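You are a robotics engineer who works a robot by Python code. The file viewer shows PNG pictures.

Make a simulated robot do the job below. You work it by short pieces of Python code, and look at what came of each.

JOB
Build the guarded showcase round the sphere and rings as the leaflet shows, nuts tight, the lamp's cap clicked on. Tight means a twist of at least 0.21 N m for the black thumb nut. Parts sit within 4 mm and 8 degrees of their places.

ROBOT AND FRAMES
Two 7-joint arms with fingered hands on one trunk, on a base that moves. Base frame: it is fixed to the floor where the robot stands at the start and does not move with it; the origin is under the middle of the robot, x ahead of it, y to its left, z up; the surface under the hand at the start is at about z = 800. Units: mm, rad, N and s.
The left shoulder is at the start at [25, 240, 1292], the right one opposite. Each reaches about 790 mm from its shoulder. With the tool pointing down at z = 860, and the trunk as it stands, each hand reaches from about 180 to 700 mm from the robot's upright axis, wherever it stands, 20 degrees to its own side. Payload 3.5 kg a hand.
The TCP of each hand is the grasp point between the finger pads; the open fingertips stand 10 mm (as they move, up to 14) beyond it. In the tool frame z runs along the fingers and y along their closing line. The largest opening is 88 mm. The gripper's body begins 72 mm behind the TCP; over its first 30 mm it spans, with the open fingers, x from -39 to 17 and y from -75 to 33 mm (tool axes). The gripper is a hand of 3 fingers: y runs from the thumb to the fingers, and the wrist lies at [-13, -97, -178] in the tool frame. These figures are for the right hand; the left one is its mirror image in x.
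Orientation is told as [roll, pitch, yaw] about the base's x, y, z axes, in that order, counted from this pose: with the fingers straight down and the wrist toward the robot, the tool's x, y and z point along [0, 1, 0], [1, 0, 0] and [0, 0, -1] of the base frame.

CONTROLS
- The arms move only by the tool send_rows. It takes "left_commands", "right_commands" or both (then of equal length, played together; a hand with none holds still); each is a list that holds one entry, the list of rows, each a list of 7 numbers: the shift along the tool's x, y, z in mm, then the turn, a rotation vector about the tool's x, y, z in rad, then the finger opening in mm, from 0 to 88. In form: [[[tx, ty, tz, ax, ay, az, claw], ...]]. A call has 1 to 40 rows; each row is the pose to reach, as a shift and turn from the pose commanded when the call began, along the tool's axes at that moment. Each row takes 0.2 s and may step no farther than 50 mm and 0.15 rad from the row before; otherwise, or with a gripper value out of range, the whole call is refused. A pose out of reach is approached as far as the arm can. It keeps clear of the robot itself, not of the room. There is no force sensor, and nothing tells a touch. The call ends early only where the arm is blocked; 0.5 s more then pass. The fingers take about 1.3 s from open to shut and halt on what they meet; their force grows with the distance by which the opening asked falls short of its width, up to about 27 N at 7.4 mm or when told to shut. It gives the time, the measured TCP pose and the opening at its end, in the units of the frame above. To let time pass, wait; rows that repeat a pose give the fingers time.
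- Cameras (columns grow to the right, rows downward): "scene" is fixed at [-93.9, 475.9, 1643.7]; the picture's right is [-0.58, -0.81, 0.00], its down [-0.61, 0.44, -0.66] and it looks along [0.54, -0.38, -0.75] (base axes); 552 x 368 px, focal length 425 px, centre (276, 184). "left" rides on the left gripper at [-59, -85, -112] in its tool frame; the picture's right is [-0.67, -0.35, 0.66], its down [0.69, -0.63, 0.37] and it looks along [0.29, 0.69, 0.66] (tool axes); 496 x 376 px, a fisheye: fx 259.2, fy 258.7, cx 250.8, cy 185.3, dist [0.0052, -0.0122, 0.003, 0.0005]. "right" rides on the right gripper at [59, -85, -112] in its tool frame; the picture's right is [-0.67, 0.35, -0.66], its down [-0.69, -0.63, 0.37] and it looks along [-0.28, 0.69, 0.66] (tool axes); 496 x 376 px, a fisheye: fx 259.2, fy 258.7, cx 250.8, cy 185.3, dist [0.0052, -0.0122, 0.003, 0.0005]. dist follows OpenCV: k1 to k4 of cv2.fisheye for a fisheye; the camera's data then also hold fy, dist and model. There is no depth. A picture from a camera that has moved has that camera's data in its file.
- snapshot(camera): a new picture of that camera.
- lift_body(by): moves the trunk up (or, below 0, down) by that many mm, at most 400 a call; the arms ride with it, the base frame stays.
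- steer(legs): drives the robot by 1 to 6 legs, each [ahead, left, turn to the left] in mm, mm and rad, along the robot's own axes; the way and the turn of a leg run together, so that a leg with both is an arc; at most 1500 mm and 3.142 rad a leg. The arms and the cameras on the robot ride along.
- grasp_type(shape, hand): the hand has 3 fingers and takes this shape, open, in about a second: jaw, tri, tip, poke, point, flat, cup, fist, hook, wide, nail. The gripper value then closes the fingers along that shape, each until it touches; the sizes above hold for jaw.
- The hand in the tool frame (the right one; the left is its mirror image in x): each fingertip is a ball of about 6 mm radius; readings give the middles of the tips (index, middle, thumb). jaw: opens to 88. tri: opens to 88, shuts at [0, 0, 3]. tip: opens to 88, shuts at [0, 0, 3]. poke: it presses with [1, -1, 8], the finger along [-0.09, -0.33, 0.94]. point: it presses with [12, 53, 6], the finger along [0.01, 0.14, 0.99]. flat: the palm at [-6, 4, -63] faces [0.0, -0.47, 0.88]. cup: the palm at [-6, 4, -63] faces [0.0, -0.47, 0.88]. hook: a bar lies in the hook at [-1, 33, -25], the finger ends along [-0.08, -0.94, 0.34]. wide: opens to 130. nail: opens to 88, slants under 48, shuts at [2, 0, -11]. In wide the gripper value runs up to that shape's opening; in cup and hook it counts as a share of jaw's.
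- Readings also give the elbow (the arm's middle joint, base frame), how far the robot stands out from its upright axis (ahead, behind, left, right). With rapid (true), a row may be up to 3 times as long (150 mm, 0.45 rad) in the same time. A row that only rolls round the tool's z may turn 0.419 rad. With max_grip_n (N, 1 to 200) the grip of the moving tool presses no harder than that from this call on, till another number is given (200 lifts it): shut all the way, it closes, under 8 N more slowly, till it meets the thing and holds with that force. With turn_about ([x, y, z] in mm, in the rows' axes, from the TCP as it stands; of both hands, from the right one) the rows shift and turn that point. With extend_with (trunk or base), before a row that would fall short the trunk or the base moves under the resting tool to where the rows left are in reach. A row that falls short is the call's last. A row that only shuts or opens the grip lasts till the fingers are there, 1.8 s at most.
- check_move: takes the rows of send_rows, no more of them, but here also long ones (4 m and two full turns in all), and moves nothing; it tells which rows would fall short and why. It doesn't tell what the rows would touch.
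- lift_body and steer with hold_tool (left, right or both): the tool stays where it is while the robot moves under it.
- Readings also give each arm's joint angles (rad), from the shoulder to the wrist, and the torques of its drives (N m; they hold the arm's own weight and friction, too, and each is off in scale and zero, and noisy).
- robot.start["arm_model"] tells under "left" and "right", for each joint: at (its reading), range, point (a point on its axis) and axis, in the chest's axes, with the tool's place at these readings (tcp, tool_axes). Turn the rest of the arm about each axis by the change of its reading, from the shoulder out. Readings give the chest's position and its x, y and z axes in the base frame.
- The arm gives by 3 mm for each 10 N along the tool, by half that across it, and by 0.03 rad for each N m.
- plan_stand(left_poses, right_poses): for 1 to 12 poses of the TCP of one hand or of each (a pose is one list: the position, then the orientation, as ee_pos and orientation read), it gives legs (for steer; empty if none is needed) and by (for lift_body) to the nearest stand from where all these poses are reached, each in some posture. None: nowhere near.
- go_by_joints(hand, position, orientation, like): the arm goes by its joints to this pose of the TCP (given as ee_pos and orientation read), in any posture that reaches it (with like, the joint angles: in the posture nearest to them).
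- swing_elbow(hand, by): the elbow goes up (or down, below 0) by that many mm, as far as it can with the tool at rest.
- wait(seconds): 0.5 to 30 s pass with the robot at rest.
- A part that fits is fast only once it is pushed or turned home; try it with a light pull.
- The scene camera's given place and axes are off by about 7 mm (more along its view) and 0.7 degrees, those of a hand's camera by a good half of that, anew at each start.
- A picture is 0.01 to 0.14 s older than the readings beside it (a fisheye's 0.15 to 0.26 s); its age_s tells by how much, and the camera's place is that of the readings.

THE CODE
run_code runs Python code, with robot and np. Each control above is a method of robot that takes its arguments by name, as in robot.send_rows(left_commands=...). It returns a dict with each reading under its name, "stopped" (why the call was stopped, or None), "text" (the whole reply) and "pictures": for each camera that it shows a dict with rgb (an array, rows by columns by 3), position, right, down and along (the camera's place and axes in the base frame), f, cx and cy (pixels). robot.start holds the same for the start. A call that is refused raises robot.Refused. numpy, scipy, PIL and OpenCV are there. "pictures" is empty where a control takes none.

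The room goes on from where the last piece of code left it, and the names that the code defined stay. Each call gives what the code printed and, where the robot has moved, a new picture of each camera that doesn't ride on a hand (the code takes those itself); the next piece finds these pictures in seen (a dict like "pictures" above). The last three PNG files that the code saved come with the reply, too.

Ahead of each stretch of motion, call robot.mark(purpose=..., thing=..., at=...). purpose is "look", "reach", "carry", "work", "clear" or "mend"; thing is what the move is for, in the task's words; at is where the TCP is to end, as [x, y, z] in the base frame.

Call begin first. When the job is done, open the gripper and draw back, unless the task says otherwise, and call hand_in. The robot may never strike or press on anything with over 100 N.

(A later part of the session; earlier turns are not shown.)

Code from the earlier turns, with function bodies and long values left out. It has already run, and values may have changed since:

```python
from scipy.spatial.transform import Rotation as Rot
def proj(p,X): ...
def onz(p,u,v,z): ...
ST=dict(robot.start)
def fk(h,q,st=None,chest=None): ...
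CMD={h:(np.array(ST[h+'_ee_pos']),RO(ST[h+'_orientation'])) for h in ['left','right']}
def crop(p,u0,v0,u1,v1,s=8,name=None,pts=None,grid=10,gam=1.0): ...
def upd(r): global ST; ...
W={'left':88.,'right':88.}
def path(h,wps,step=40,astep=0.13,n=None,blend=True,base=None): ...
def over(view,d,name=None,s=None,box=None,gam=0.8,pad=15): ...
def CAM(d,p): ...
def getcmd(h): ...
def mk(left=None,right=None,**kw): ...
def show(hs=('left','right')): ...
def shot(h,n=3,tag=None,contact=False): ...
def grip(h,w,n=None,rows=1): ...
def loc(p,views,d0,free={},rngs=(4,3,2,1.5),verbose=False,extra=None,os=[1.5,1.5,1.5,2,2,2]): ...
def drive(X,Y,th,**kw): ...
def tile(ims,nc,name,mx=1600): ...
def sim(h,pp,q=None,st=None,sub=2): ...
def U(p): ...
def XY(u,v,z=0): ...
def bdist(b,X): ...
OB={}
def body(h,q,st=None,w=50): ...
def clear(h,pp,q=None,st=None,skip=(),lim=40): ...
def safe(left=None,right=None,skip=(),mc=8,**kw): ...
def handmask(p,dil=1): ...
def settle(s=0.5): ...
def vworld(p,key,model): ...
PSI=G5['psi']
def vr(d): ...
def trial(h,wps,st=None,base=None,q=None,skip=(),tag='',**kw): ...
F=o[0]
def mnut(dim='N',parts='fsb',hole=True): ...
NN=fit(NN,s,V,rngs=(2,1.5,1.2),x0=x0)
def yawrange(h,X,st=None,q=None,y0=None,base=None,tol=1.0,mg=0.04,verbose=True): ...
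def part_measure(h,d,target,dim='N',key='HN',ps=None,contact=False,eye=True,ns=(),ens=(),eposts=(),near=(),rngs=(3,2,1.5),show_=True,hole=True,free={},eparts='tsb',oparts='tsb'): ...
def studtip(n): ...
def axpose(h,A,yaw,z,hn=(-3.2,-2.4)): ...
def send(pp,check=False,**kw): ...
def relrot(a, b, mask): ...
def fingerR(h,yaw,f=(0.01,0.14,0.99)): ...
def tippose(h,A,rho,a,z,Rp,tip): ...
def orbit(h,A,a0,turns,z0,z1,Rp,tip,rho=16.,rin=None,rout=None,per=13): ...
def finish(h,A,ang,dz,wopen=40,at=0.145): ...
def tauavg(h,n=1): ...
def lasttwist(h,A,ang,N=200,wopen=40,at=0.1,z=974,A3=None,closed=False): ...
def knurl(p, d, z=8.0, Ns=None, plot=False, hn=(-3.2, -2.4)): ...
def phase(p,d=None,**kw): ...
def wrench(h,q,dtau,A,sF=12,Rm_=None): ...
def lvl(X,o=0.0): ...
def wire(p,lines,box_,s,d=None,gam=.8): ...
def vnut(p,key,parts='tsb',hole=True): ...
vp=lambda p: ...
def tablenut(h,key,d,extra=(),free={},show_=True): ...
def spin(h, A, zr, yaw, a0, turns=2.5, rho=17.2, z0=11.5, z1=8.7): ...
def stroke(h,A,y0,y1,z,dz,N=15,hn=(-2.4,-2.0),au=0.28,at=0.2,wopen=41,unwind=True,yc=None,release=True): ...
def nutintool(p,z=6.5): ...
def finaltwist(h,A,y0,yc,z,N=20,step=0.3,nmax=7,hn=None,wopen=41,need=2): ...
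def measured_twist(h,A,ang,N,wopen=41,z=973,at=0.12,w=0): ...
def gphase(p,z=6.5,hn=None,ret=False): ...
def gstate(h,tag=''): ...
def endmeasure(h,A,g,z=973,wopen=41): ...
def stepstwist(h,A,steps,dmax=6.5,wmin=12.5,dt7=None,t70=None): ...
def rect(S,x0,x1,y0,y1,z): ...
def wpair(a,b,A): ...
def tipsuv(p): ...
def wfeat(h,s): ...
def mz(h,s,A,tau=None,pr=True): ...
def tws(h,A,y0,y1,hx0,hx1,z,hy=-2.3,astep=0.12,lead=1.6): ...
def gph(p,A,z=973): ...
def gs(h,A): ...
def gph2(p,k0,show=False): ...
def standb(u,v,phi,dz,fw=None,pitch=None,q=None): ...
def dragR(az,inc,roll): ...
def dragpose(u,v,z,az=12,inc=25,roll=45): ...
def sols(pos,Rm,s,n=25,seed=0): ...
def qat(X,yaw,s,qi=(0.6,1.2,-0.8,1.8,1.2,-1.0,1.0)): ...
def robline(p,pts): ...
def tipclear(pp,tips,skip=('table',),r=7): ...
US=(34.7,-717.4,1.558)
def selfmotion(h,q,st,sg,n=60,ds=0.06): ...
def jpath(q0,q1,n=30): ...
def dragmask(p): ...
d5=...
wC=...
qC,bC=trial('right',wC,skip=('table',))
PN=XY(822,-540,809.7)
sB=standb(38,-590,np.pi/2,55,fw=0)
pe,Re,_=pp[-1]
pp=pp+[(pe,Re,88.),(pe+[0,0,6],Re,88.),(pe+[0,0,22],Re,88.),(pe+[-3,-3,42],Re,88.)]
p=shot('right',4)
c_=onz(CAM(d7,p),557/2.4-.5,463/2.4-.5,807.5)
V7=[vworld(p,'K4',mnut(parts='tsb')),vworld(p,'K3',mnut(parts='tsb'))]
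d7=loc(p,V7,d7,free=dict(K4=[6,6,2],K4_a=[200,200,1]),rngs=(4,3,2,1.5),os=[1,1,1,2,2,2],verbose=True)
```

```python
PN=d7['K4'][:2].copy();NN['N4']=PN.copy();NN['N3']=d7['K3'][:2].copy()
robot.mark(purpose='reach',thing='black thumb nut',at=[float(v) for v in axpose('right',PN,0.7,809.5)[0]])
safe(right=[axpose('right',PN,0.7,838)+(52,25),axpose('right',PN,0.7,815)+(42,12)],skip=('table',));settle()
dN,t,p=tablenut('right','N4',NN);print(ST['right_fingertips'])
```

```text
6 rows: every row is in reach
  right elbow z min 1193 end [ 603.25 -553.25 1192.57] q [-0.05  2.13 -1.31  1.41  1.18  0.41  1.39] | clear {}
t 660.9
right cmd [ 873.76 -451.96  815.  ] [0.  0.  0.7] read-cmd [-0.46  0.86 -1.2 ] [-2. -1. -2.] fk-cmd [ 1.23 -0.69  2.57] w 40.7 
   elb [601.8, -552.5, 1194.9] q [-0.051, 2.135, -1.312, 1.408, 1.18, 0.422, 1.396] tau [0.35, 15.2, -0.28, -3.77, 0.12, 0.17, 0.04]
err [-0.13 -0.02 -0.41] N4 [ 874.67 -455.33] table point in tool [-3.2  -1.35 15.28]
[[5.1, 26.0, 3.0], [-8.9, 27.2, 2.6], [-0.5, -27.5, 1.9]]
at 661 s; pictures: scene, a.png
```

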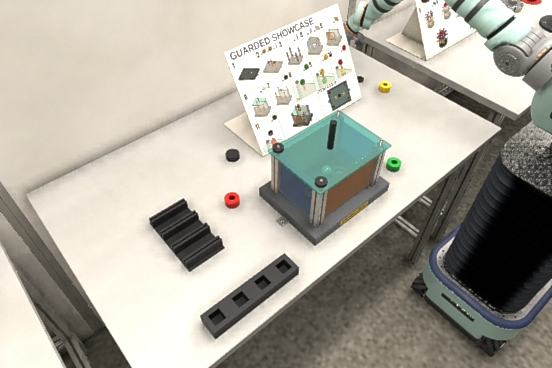

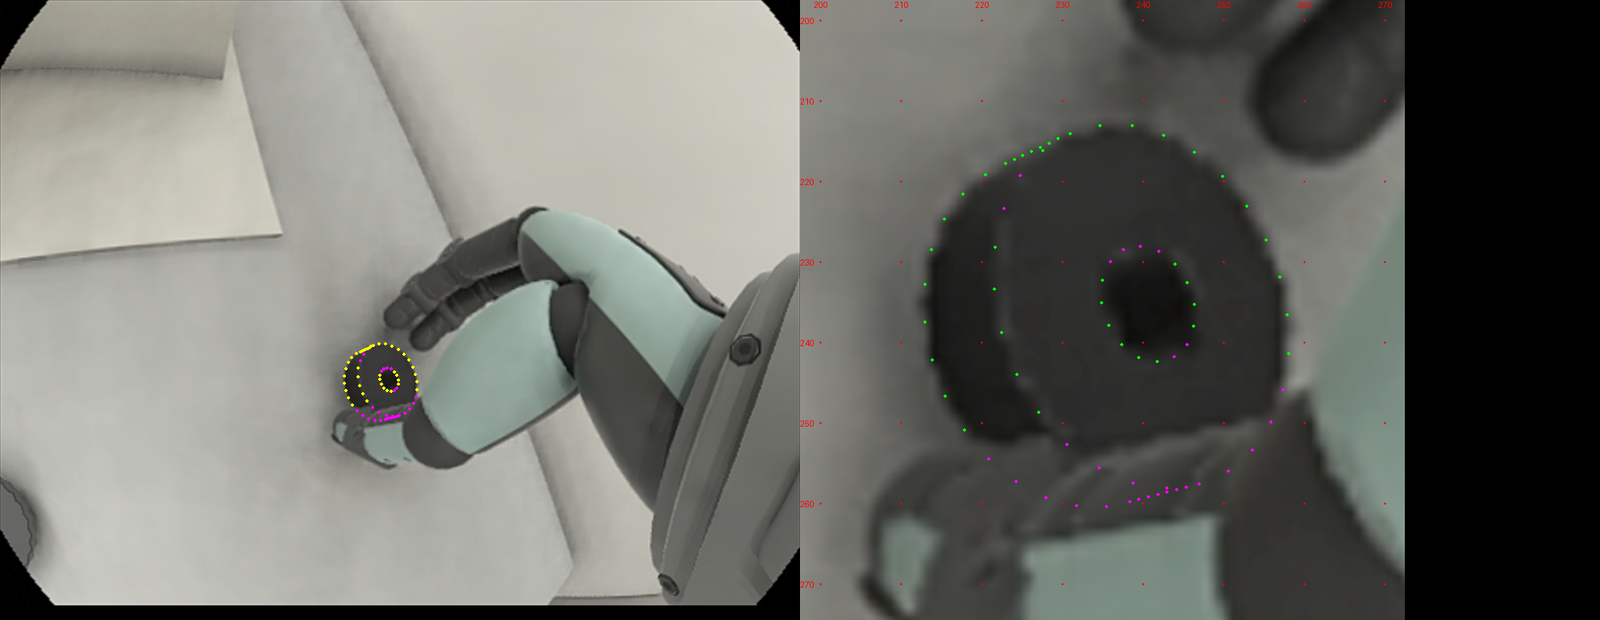

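```python
Rm=CMD['right'][1];dp=Rm@(t-np.array([-3.0,-2.0,10.4]));print(dp)
send({'right':[(CMD['right'][0]+dp*a,Rm,w) for a,w in((0.6,40.),(1,37.),(1,36.))]})
grip('right',0,8);settle()
robot.mark(purpose='carry',thing='black thumb nut',at=[float(v) for v in np.r_[F['TFR'][:2],990]])
p0=CMD['right'][0];send({'right':[(p0+[0,0,dz],Rm,0.) for dz in(6,18,32,40)]});show(['right']);print(ST['right_fingertips'])
p=shot('right',4);crop(p,170,160,330,300,6,'a.png',grid=0,gam=.6)
```

```text
[ 0.62  0.26 -4.88]
grip right 21.4 [[5.1, 16.4, 3.8], [-8.5, 16.8, 4.1], [-0.2, -19.0, 3.6]]
t 665.2
right cmd [ 874.39 -451.7   850.12] [0.  0.  0.7] read-cmd [0.21 0.3  0.48] [-3. -1. -1.] fk-cmd [-0.19 -0.65  2.31] w 20.7 
   elb [589.1, -544.4, 1214.2] q [-0.096, 2.222, -1.321, 1.426, 1.093, 0.496, 1.497] tau [-0.1, 15.11, -0.52, -4.17, 0.04, 0.14, 0.14]
[[6.2, 15.3, 2.9], [-9.1, 16.4, 1.9], [0.4, -17.6, 2.3]]
at 665 s; pictures: scene, a.png
```

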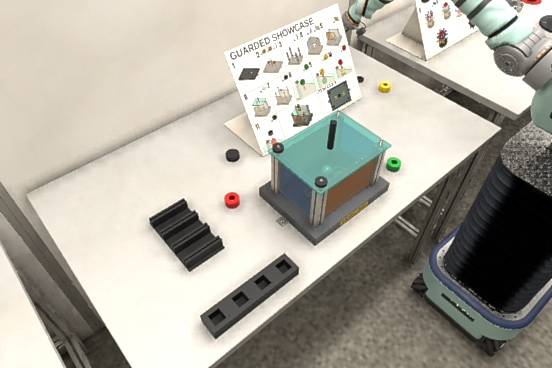

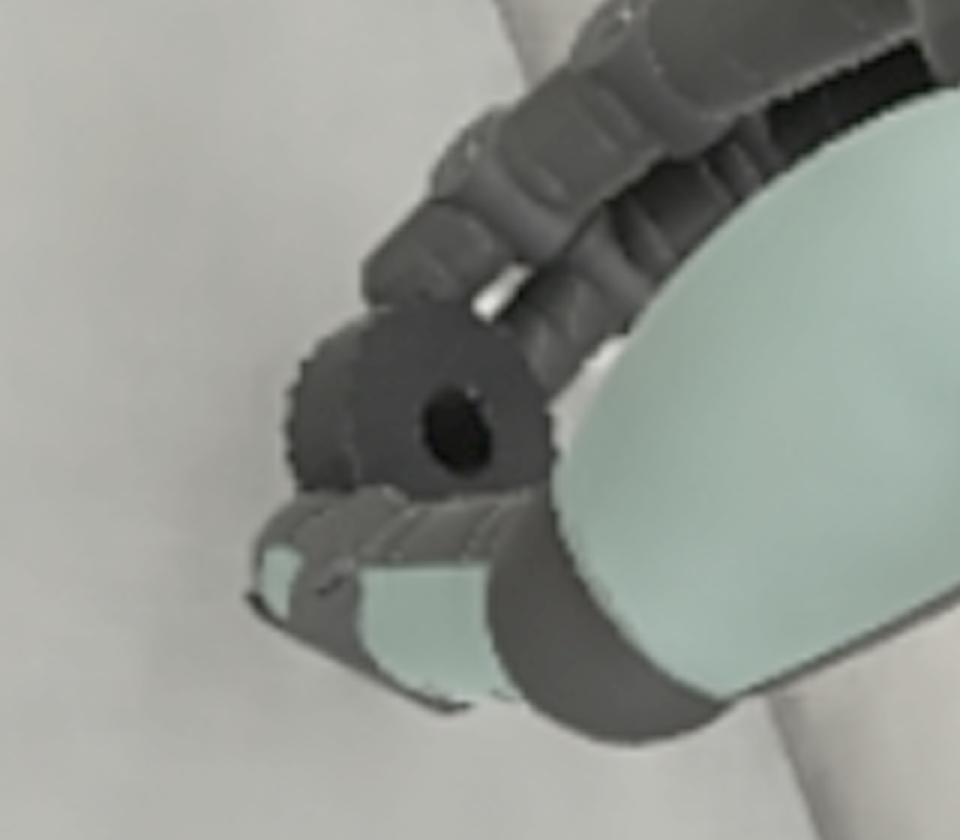

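```python
q=np.array(ST['right_joint angles']);b5=CMD['right']
for a in np.linspace(.15,1,7):
    s=standb(*US,-210+270*a);q=sim('right',[(b5[0]+[0,0,270*a],b5[1],88)]*4,q,s)[-1][0];print(np.round(q,2),min((round(float(bdist(b,c))-r),on,n_) for n_,c,r in body('right',q,s) for on,b in OB.items()))
r=upd(robot.lift_body(by=270));print(r['stopped'],r['text'].split('t:')[0])
for h in('left','right'):getcmd(h)
print(ST['chest position'],ST['right_joint angles'],U(ST['right_elbow']),ST['trunk travel left (down, up)'],ST['right_width'])
q=np.array(ST['right_joint angles'])
for dv in (40,80,125):
    s=dict(ST);s['chest position']=np.array(ST['chest position'])+XY(0,dv);print(dv,min((round(float(bdist(b,c))-r),on,n_) for n_,c,r in body('right',q,s) for on,b in OB.items()))
tipclear([(CMD['right'][0]+XY(0,dv),CMD['right'][1],0) for dv in range(0,130,10)],[(0,18,3),(0,-18,3),(-3,-2,8)])
```

```text
[-0.15  2.17 -1.26  1.4   1.02  0.41  1.56] (40, 'leaflet', 'cam')
[-0.2   2.16 -1.18  1.38  0.94  0.36  1.66] (45, 'leaflet', 'cam')
[-0.27  2.16 -1.09  1.37  0.85  0.33  1.76] (55, 'leaflet', 'cam')
[-0.37  2.15 -0.98  1.35  0.74  0.29  1.88] (57, 'wall', 'knuckle')
[-0.5   2.15 -0.85  1.33  0.64  0.27  2.01] (57, 'wall', 'knuckle')
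[-0.57  2.15 -0.79  1.31  0.59  0.27  2.06] (57, 'wall', 'knuckle')
[-0.57  2.15 -0.79  1.31  0.59  0.27  2.06] (57, 'wall', 'knuckle')
None 
left cmd [-264.52 -409.29 1113.11] [ -24.3   41.1 1094.8] mrad; minus reading [-2.82 -0.09  0.21  3.32 -2.   -0.22] rms 0.22
right cmd [ 874.24 -451.77 1120.17] [  0.1   0.2 700.4] mrad; minus reading [ 0.34  0.43  1.57  3.1  -5.02  1.38] rms 0.22
[104.9, -741.2, 1347.9] [-0.716, 2.185, -0.691, 1.307, 0.654, 0.283, 2.044] [ 540.11 -661.98 1481.1 ] [-423.0, 32.0] 20.7
40 (57, 'wall', 'knuckle')
80 (57, 'wall', 'knuckle')
125 (57, 'wall', 'knuckle')
  tips {}
at 669 s; pictures: scene
```

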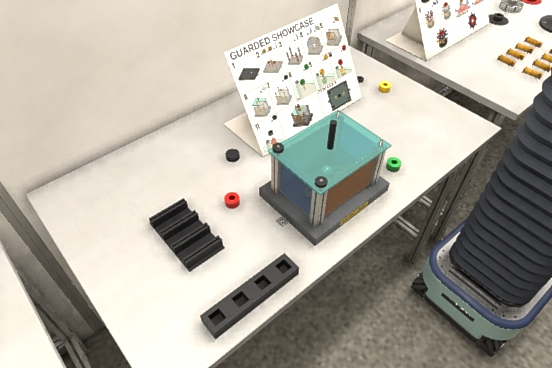

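```python
qn=np.array(ST['right_joint angles'])
for dv in (110,135,160):
    s=dict(ST);s['chest position']=np.array(ST['chest position'])+XY(0,dv);b0=(CMD['right'][0]+XY(0,dv),CMD['right'][1]);print('=== dv',dv)
    for mid,ym in ((XY(640,-350,1110),1.6),(XY(640,-350,1110),2.2)):
        q6,b6=trial('right',[(mid,ym,0),axpose('right',F['TFR'],3.2,1060)+(0,),axpose('right',F['TFR'],4.5,1000)+(0,)],base=b0,q=qn,st=s,skip=('roof','studFR','postFR'),tag='   ym %.1f'%ym)
    yawrange('right',np.r_[F['TFR'][:2],980],st=s,q=q6,y0=4.5-2*np.pi)
    yawrange('right',np.r_[F['TNR'][:2],980],st=s,q=q6,y0=4.5-2*np.pi)
```

```text
=== dv 110
   ym 1.6 31 rows; max err 0.5 at 15 sw 408 572 margins [0.56 0.35 1.1  0.66 0.85 0.63 1.06] maxstep 0.69
  right elbow z min 1289 end [ 487.38 -311.42 1289.04] q [ 1.09  0.92 -1.46  0.7  -2.01  2.23 -0.57] | clear {}
   ym 2.2 31 rows; max err 0.3 at 11 sw 465 572 margins [0.53 0.4  1.08 0.66 0.87 0.64 1.05] maxstep 0.36
  right elbow z min 1290 end [ 487.03 -310.8  1290.44] q [ 1.1   0.92 -1.49  0.7  -1.99  2.22 -0.57] | clear {}
    q5 (0.78, array([ 1.18,  1.33, -1.87,  1.8 , -2.82,  1.19, -1.33]), array([ 568., -376., 1360.]))
    sw581 (-1.78, array([ 1.08,  0.83, -1.5 ,  0.56, -1.99,  2.2 , -0.61]), array([ 468., -305., 1274.]))
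    q5 (0.7, array([ 1.38,  0.98, -2.  ,  1.89, -2.79,  1.54, -1.1 ]), array([ 485., -300., 1358.]))
    q7 (-4.26, array([ 0.14,  0.82, -0.29,  1.87, -2.71,  1.23,  2.9 ]), array([ 539., -493., 1144.]))
=== dv 135
   ym 1.6 31 rows; max err 0.4 at 9 sw 398 551 margins [0.58 0.33 1.15 0.65 0.88 0.7  1.07] maxstep 0.37
  right elbow z min 1297 end [ 517.57 -308.6  1296.97] q [ 1.03  1.04 -1.41  0.93 -1.98  2.16 -0.43] | clear {}
   ym 2.2 31 rows; max err 0.2 at 20 sw 455 551 margins [0.54 0.4  1.15 0.9  0.88 0.7  1.05] maxstep 0.33
  right elbow z min 1297 end [ 517.54 -308.53 1297.12] q [ 1.04  1.04 -1.41  0.93 -1.98  2.16 -0.43] | clear {}
    q5 (0.54, array([ 1.18,  1.32, -1.85,  1.85, -2.81,  1.39, -1.22]), array([ 565., -350., 1358.]))
    q7 (-4.26, array([ 0.12,  1.33, -0.52,  1.67, -1.91,  0.66,  2.78]), array([ 613., -481., 1268.]))
    q5 (0.62, array([ 1.38,  0.99, -2.01,  1.96, -2.81,  1.62, -1.03]), array([ 486., -277., 1357.]))
    q7 (-4.26, array([ 0.05,  0.83, -0.26,  1.96, -2.73,  1.24,  2.91]), array([ 543., -492., 1142.]))
=== dv 160
   ym 1.6 31 rows; max err 0.4 at 10 sw 390 530 margins [0.59 0.3  1.21 0.62 0.89 0.74 1.08] maxstep 0.29
  right elbow z min 1301 end [ 538.81 -304.82 1301.54] q [ 0.97  1.13 -1.36  1.11 -1.97  2.12 -0.33] | clear {}
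   ym 2.2 31 rows; max err 0.4 at 12 sw 446 530 margins [0.54 0.38 1.22 0.89 0.88 0.74 1.06] maxstep 0.31
  right elbow z min 1300 end [ 538.96 -305.21 1300.69] q [ 0.97  1.13 -1.35  1.11 -1.98  2.12 -0.33] | clear {}
    q5 (0.38, array([ 1.15,  1.33, -1.82,  1.9 , -2.81,  1.52, -1.14]), array([ 566., -330., 1355.]))
    q7 (-4.5, array([-0.15,  0.97, -0.  ,  1.82, -2.5 ,  1.08,  2.89]), array([ 575., -517., 1176.]))
    q5 (0.54, array([ 1.37,  1.  , -2.01,  2.03, -2.82,  1.7 , -0.96]), array([ 487., -254., 1355.]))
    q7 (-4.26, array([-0.03,  0.83, -0.22,  2.04, -2.75,  1.24,  2.91]), array([ 544., -491., 1141.]))
at 669 s; pictures: none, as the robot has not moved
```

```python
x_,y_,t_=ST['robot x, y, heading'];c_=np.array([x_,y_,0])+XY(0,140)
drive(c_[0],c_[1],t_);x_,y_,t_=ST['robot x, y, heading'];print(U([x_,y_,0]),t_-PSI)
wD=[(XY(640,-350,1110),2.2,0),axpose('right',F['TFR'],3.6,1065)+(0,),axpose('right',F['TFR'],5.1,1025)+(0,),axpose('right',F['TFR'],6.55,997.5)+(0,)]
trial('right',wD,skip=('roof','studFR','postFR'),astep=0.14);print(send({'right':mk(None,wD,astep=0.14)['right'][:40]},True))
```

```text
leg [139.99   1.76   0.  ] stopped None |  [88.1, -573.9, 1.647] [392.0, 264.0, 603.0, 839.0] [92.5, -596.8, 1346.4]
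left cmd [-276.85 -267.46 1112.86] [ -24.2   43.9 1093.1] mrad; minus reading [-1.35 -2.56  0.66  4.86 -1.66 -0.96] rms 0.23
right cmd [ 861.82 -309.52 1119.84] [ -0.6   3.3 698. ] mrad; minus reading [ 0.42 -2.32 -0.46  2.16 -0.36 -1.01] rms 0.18
[  35.14 -579.56    0.  ] 1.55523179619714
 43 rows; max err 0.3 at 1 sw 401 531 margins [0.56 0.39 0.81 0.67 0.14 0.61 1.07] maxstep 0.29
  right elbow z min 1306 end [ 563.13 -337.04 1356.2 ] q [ 1.17  1.31 -1.76  1.84 -2.73  1.61 -1.19] | clear {}
every row is in reach
right fingertips at the last pose, as now bent (base frame): [[515.0, -135.0, 1000.0], [516.0, -150.0, 1001.0], [482.0, -137.0, 1002.0]]
at 671 s; pictures: scene
```

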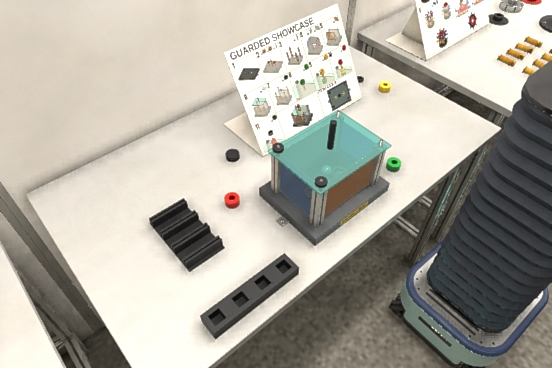

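```python
robot.mark(purpose='carry',thing='black thumb nut',at=[float(v) for v in np.r_[F['TFR'][:2],990]])
wD=[(XY(640,-350,1110),2.2,0),axpose('right',F['TFR'],3.6,1065)+(0,),axpose('right',F['TFR'],5.1,1025)+(0,),axpose('right',F['TFR'],6.45,998)+(0,)]
pp=path('right',wD,base=CMD['right'],astep=0.147,n=40,step=42)
Rs=[CMD['right'][1]]+[x[1] for x in pp];print(max(Rot.from_matrix(a@b.T).magnitude() for a,b in zip(Rs,Rs[1:])))
t_=send({'right':pp},True,rapid=True);print(t_[:60]);clear('right',pp,skip=('roof','studFR','postFR'));tipclear(pp,[(0,18,3),(0,-18,3),(-3,-2,8)],skip=('table','roof','studFR','postFR'))
```

```text
0.1474874138645584
every row is in reach
right fingertips at the last pose, as 
  right elbow z min 1307 end [ 559.1  -332.02 1353.96] q [ 1.18  1.29 -1.75  1.81 -2.69  1.67 -1.16] | clear {}
  tips {'leaflet': (33, 2, 3), 'sideR': (26, 2, 39), 'rear': (26, 2, 39)}
at 671 s; pictures: scene
```

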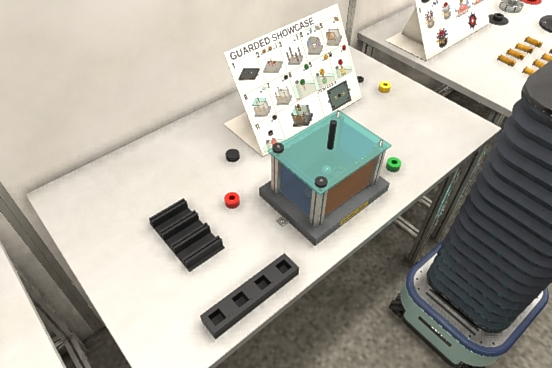

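```python
print(send({'right':pp},True)[:30]);send({'right':pp});settle();show(['right']);print(ST['right_fingertips'])
NN['N_r']=13.76;NN['HN']=np.array([-2.6,-1.8,7.2]);NN['HN_a']=np.zeros(2)
dM,c,Rq=part_measure('right',NN,studtip('FR'),eye=False,ns=('FR',),near=None)
```

```text
every row is in reach
right fi
t 680.3
right cmd [ 499.23 -138.08  998.  ] [0.   0.   0.17] read-cmd [ 1.67  0.08 -0.1 ] [-4.  3.  1.] fk-cmd [ 1.94 -0.77  2.01] w 20.8 
   elb [558.6, -333.3, 1355.6] q [1.175, 1.297, -1.745, 1.806, -2.683, 1.658, -1.166] tau [9.45, 6.95, 4.41, -0.32, -0.29, 0.11, 0.09]
[[4.2, 15.5, 2.8], [-9.5, 17.4, 4.1], [0.0, -17.8, 2.1]]
err [ 3.51 -1.05 -0.23] in tool [-3.27  0.16  7.87] [21. 60.] | bottom - target [ 6.11 -0.65 10.6 ] tilt [ 31. -54.] {}
at 680 s; pictures: scene, b.png, a.png
```

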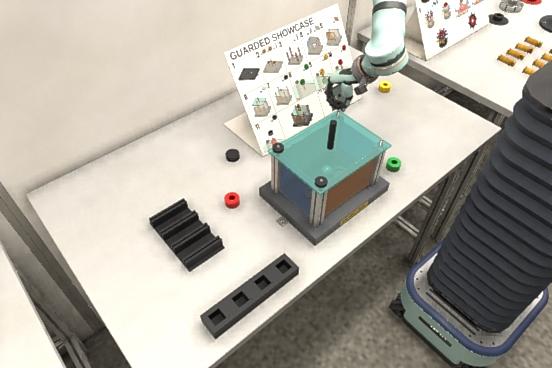

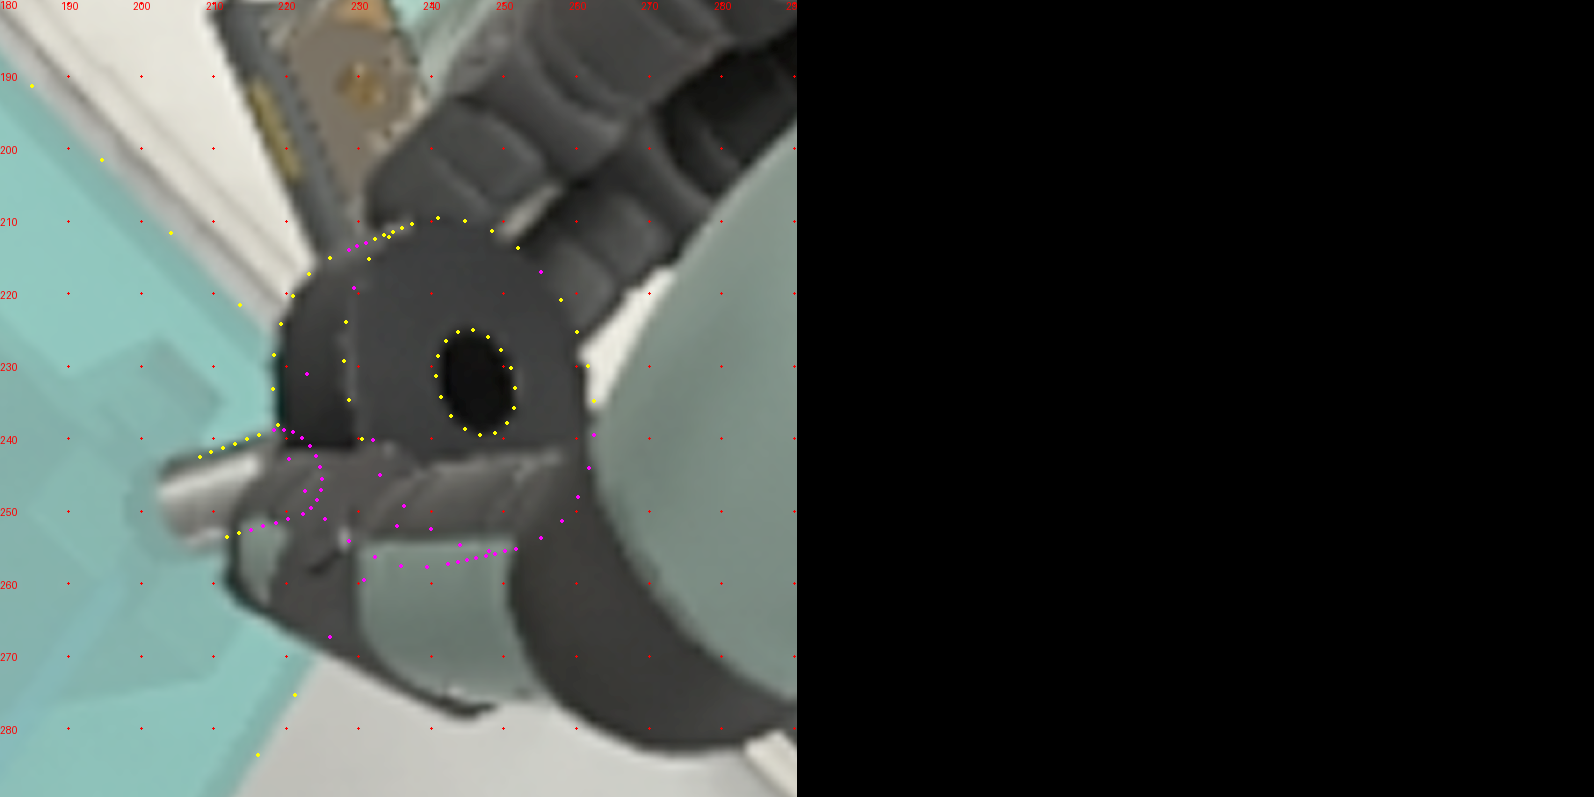

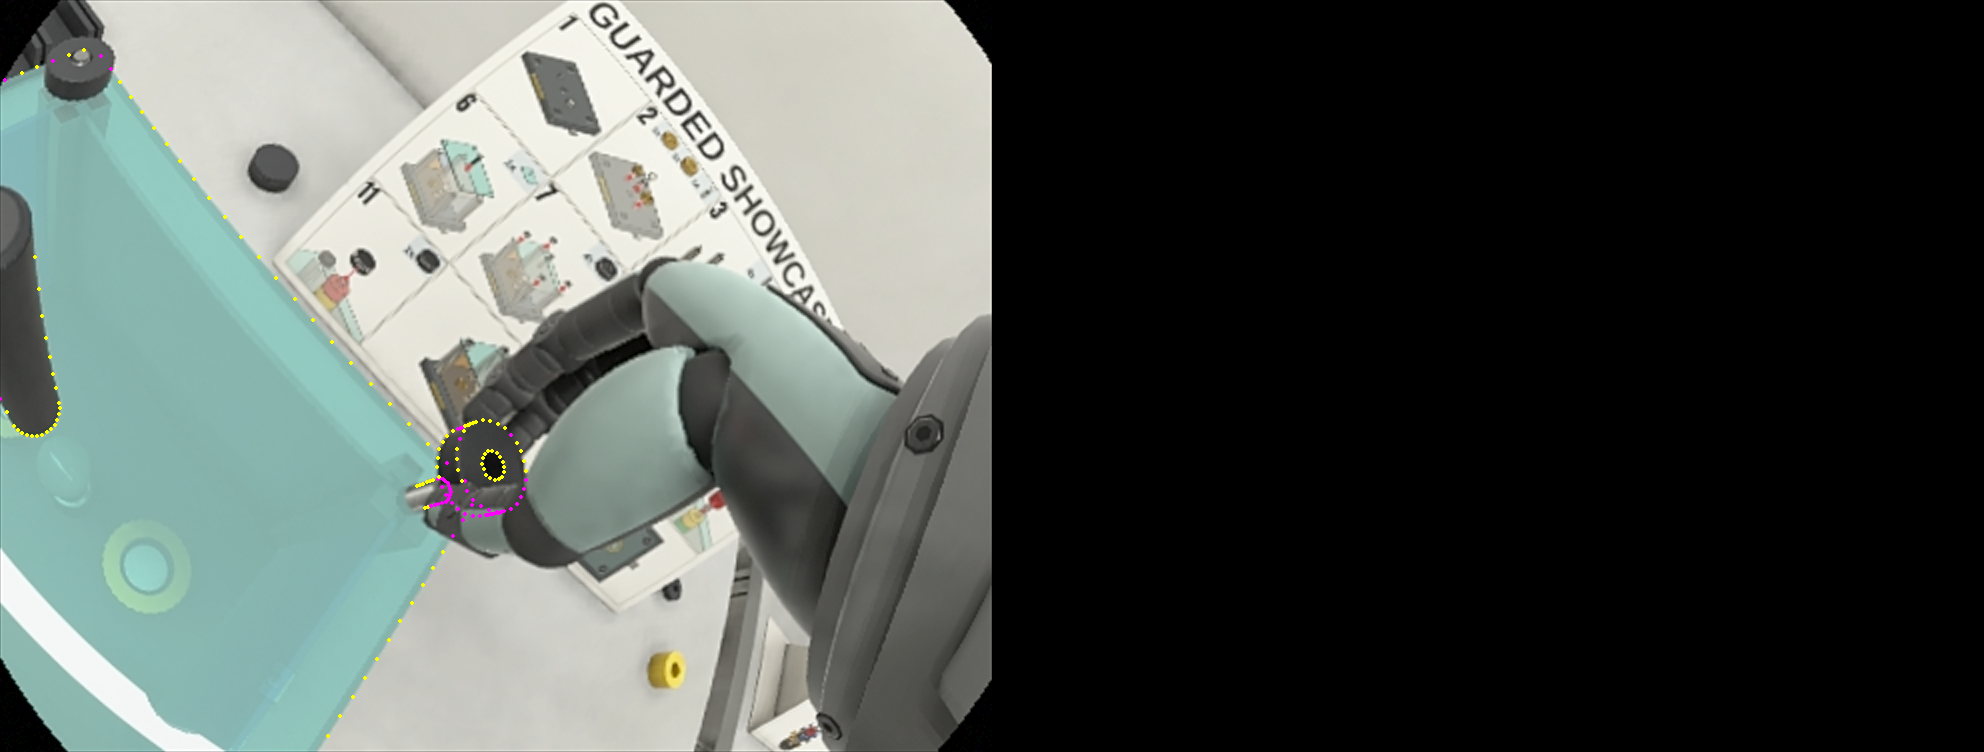

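```python
tg=studtip('FR')(dM);p0,Rm=CMD['right'];dp=tg+[0,0,7.5]-c;print(dp)
send({'right':[(p0+dp*a,Rm,0.) for a in(.5,1)]});settle()
dM,c,Rq=part_measure('right',dM,studtip('FR'),eye=False,ns=('FR',),near=None)
for k in range(2):
    d_,c_,R_=part_measure('right',NN,studtip('FR'),eye=False,ns=('FR',),near=None,ps=dM['_ps'],show_=False,hole=bool(k))
```

```text
[-6.11  0.65 -3.1 ]
err [ 3.43 -1.57 -0.15] in tool [-3.35  0.28  8.11] [20. 64.] | bottom - target [ 0.05 -0.59  7.35] tilt [ 32. -57.] {}
err [ 3.43 -1.57 -0.15] in tool [-3.16 -0.28  7.65] [ 4. 76.] | bottom - target [-0.53 -0.49  7.81] tilt [ 18. -72.] {}
err [ 3.43 -1.57 -0.15] in tool [-3.29  0.12  7.86] [20. 60.] | bottom - target [-0.12 -0.55  7.59] tilt [ 31. -53.] {}
at 682 s; pictures: scene, b.png, a.png
```

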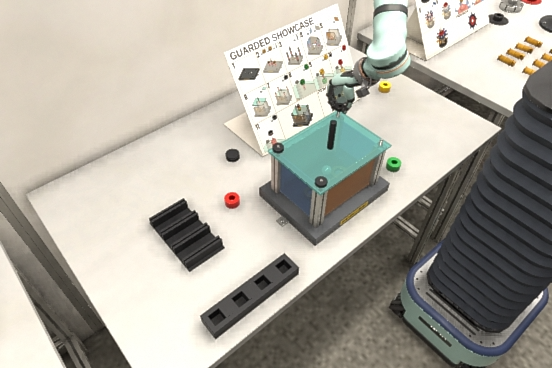

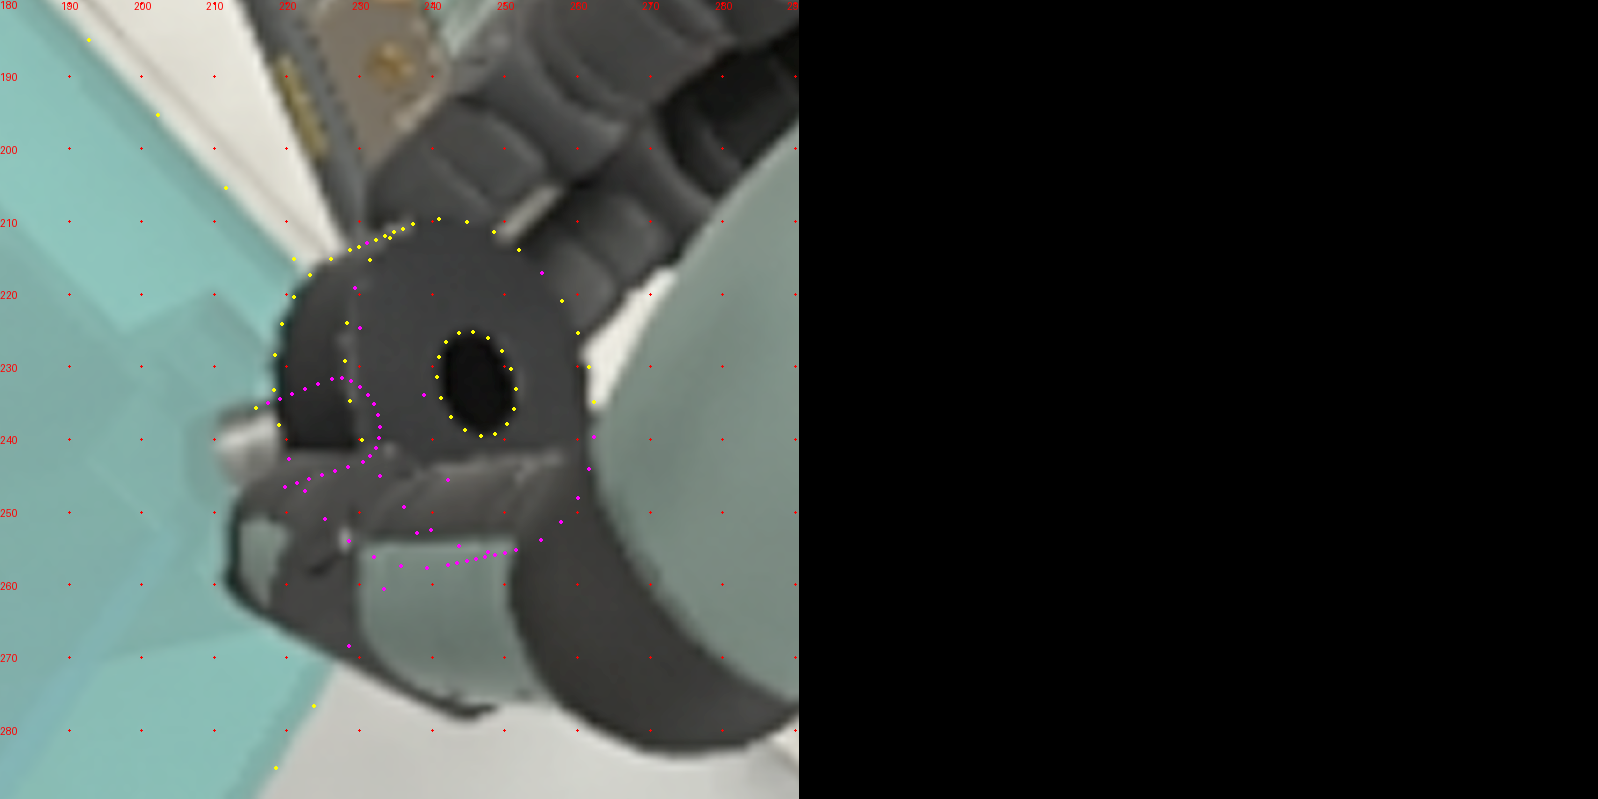

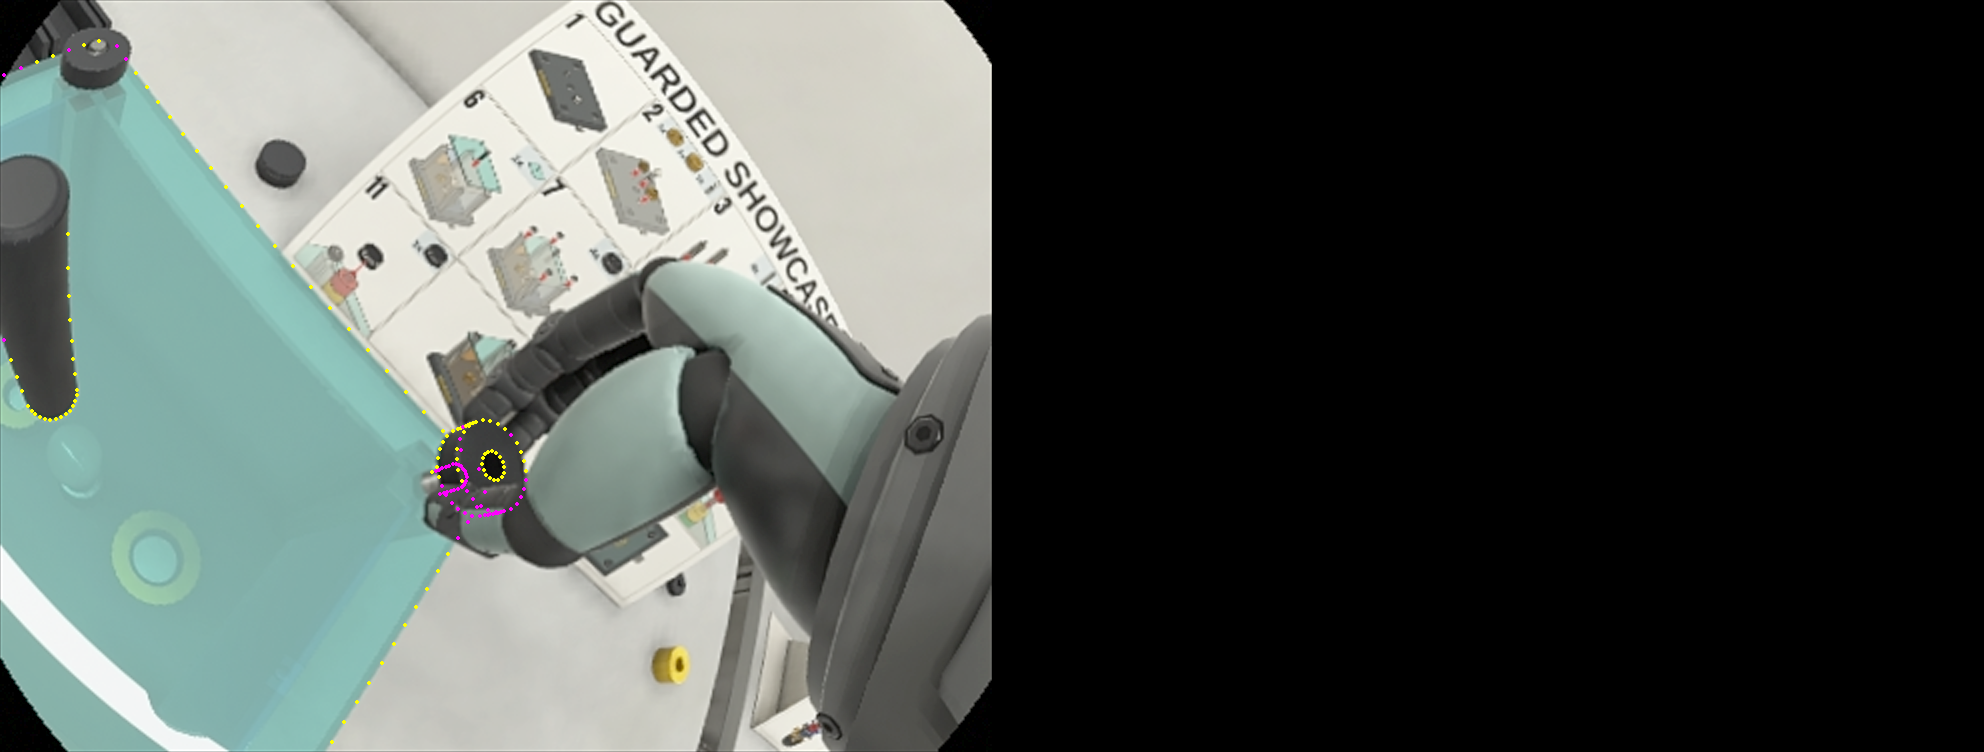

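```python
p0,Rm=CMD['right'];t0=np.array(ST['right_joint torques']);dp=np.array([0.15,0.45,-6.5])
send({'right':[(p0+dp*[1,1,a],Rm,0.) for a in(.15,.45,.75,1)]});settle();show(['right']);print(ST['right_fingertips'])
wrench('right',ST['right_joint angles'],np.array(ST['right_joint torques'])-t0,c)
dM,c,Rq=part_measure('right',dM,studtip('FR'),eye=False,ns=(),near=None)
```

```text
t 683.4
right cmd [ 493.27 -136.98  988.4 ] [0.   0.   0.17] read-cmd [0.33 0.28 1.  ] [-1.  2.  3.] fk-cmd [ 0.38 -1.92  2.09] w 19.4 
   elb [555.9, -330.5, 1348.6] q [1.162, 1.265, -1.747, 1.791, -2.691, 1.658, -1.147] tau [8.13, 5.67, 3.81, 0.0, -0.06, 0.01, 0.06]
[[6.3, 14.7, 3.8], [-9.9, 15.5, 3.5], [1.1, -17.0, 2.0]]
  hand pushes with [-0.4   0.19 -4.08 -0.04 -0.   -0.02] ± [0.57 0.05]
err [ 2.2  -1.99  0.8 ] in tool [-3.13  0.28  7.16] [ -4. -32.] | bottom - target [-1.08 -0.35  2.74] tilt [-9. 35.] {}
at 683 s; pictures: scene, b.png, a.png
```

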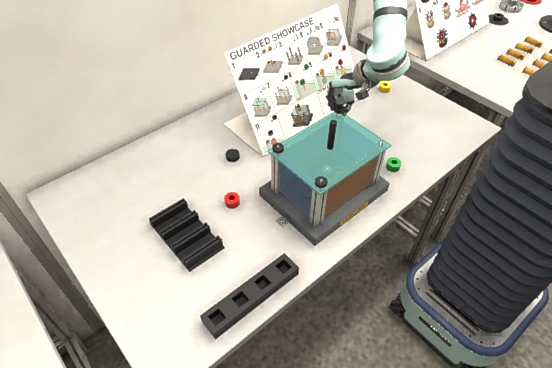

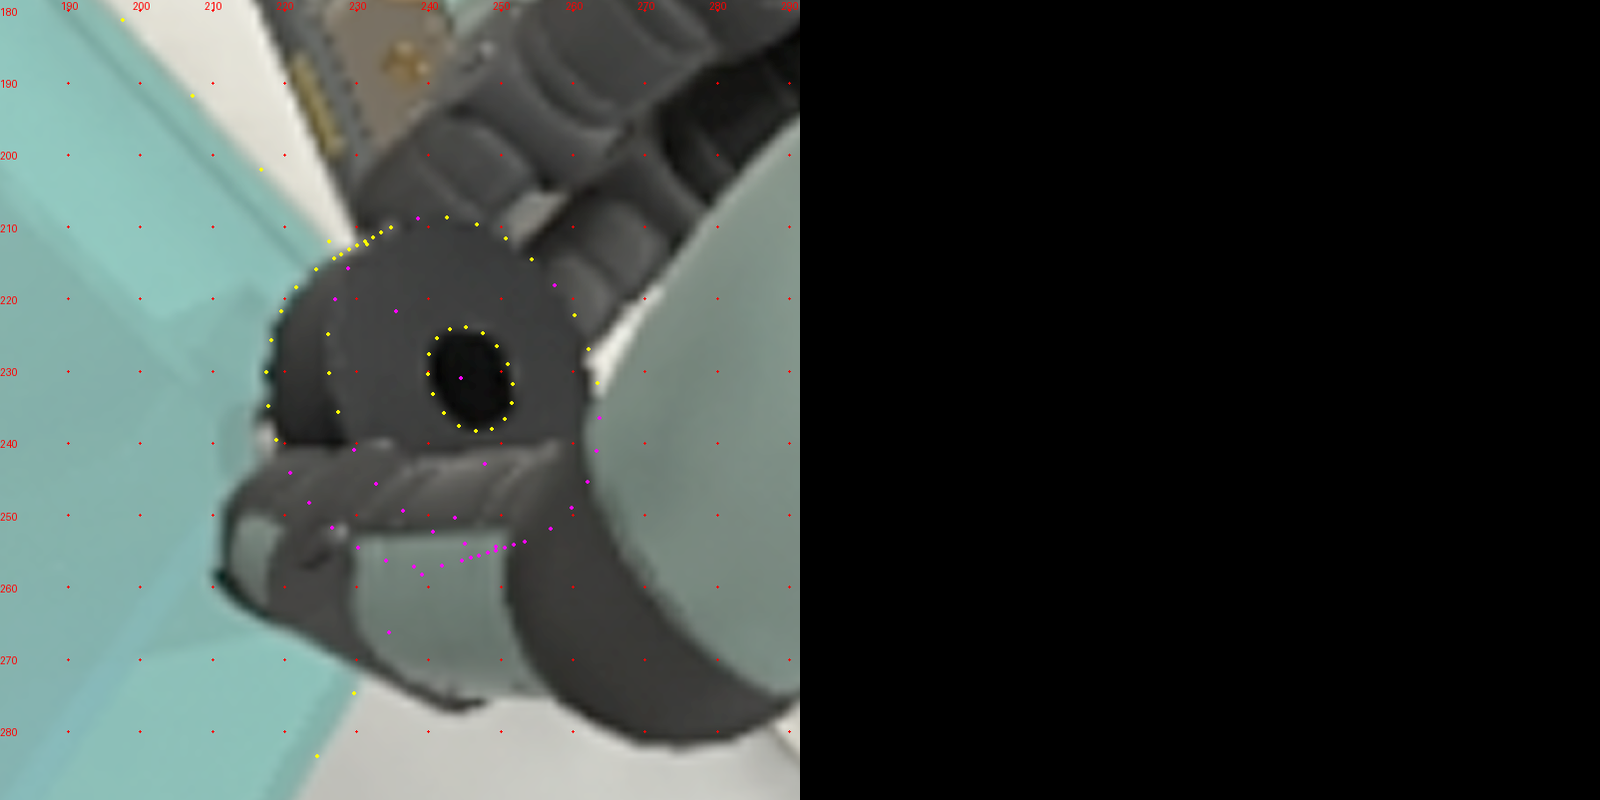

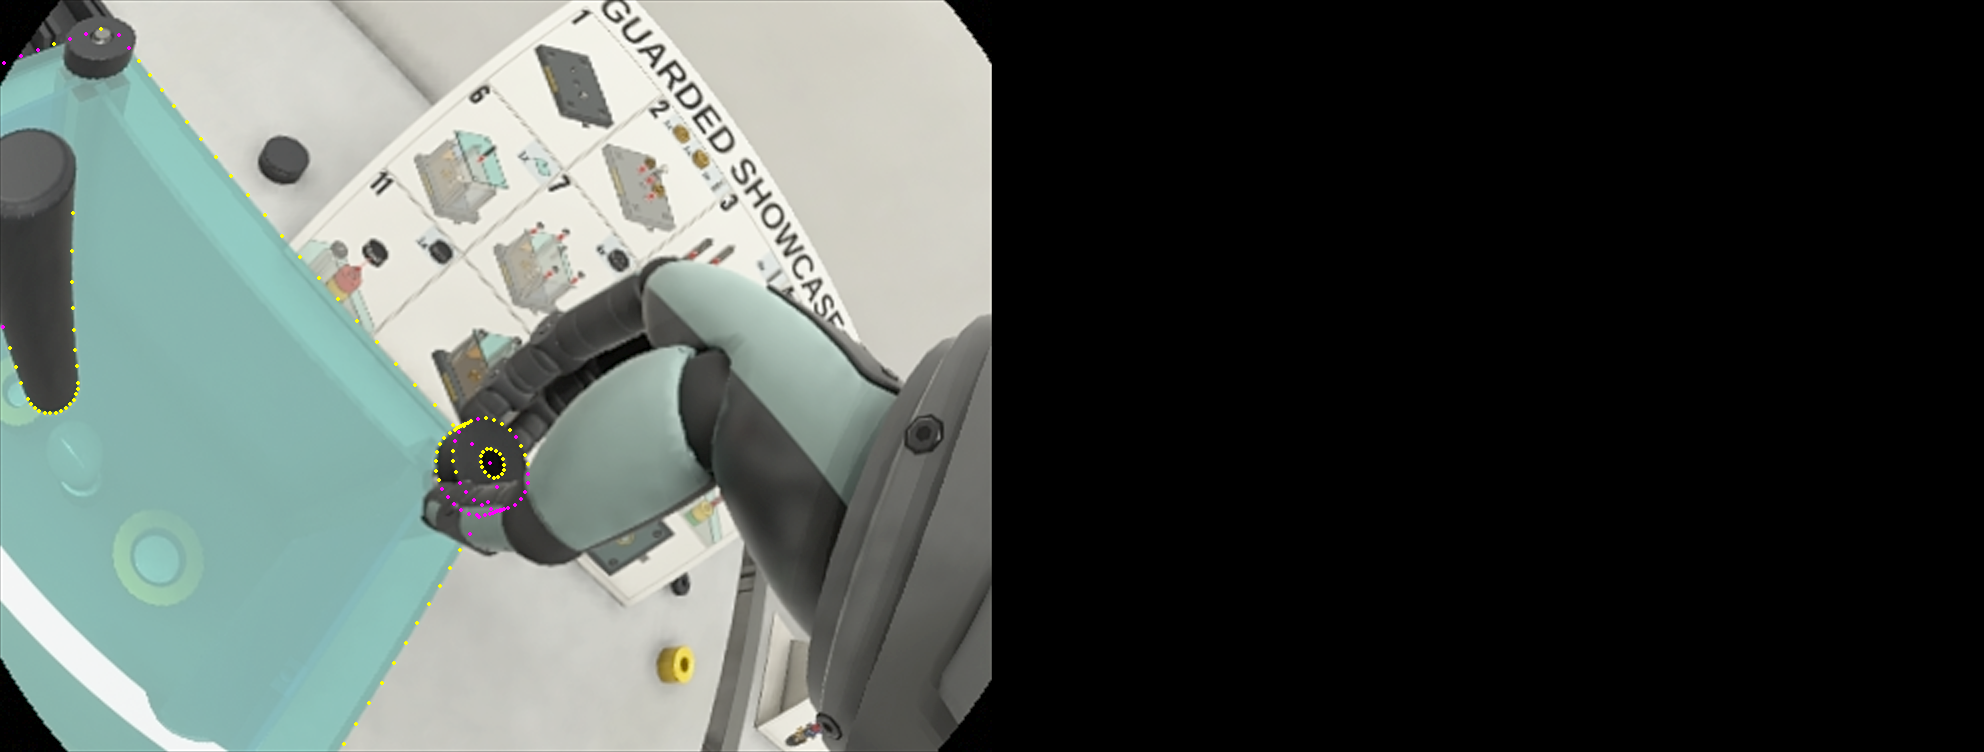

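```python
p0,Rm=CMD['right'];dp=np.array([1.2,0.1,0.0])
send({'right':[(p0+dp*a,Rm,0.) for a in(.6,1)]});settle();show(['right']);print(ST['right_fingertips'])
wrench('right',ST['right_joint angles'],np.array(ST['right_joint torques'])-t0,c)
dM,c,Rq=part_measure('right',dM,studtip('FR'),eye=False,ns=(),near=None)
```

```text
t 684.3
right cmd [ 494.47 -136.88  988.4 ] [0.   0.   0.17] read-cmd [-0.47  1.98  0.9 ] [-3.  1.  3.] fk-cmd [-0.24 -0.68  2.6 ] w 20.0 
   elb [555.2, -330.3, 1353.4] q [1.162, 1.265, -1.745, 1.787, -2.69, 1.656, -1.148] tau [8.28, 6.12, 3.75, 0.01, -0.03, -0.03, 0.07]
[[6.3, 14.7, 3.8], [-9.9, 15.5, 3.5], [1.1, -17.0, 2.0]]
  hand pushes with [-0.26  0.26 -4.08  0.01 -0.   -0.02] ± [0.57 0.05]
err [ 1.13 -1.57  0.55] in tool [-3.22  0.34  6.65] [  3. -46.] | bottom - target [-0.88  0.09  3.01] tilt [-5. 50.] {}
at 684 s; pictures: scene, b.png, a.png
```

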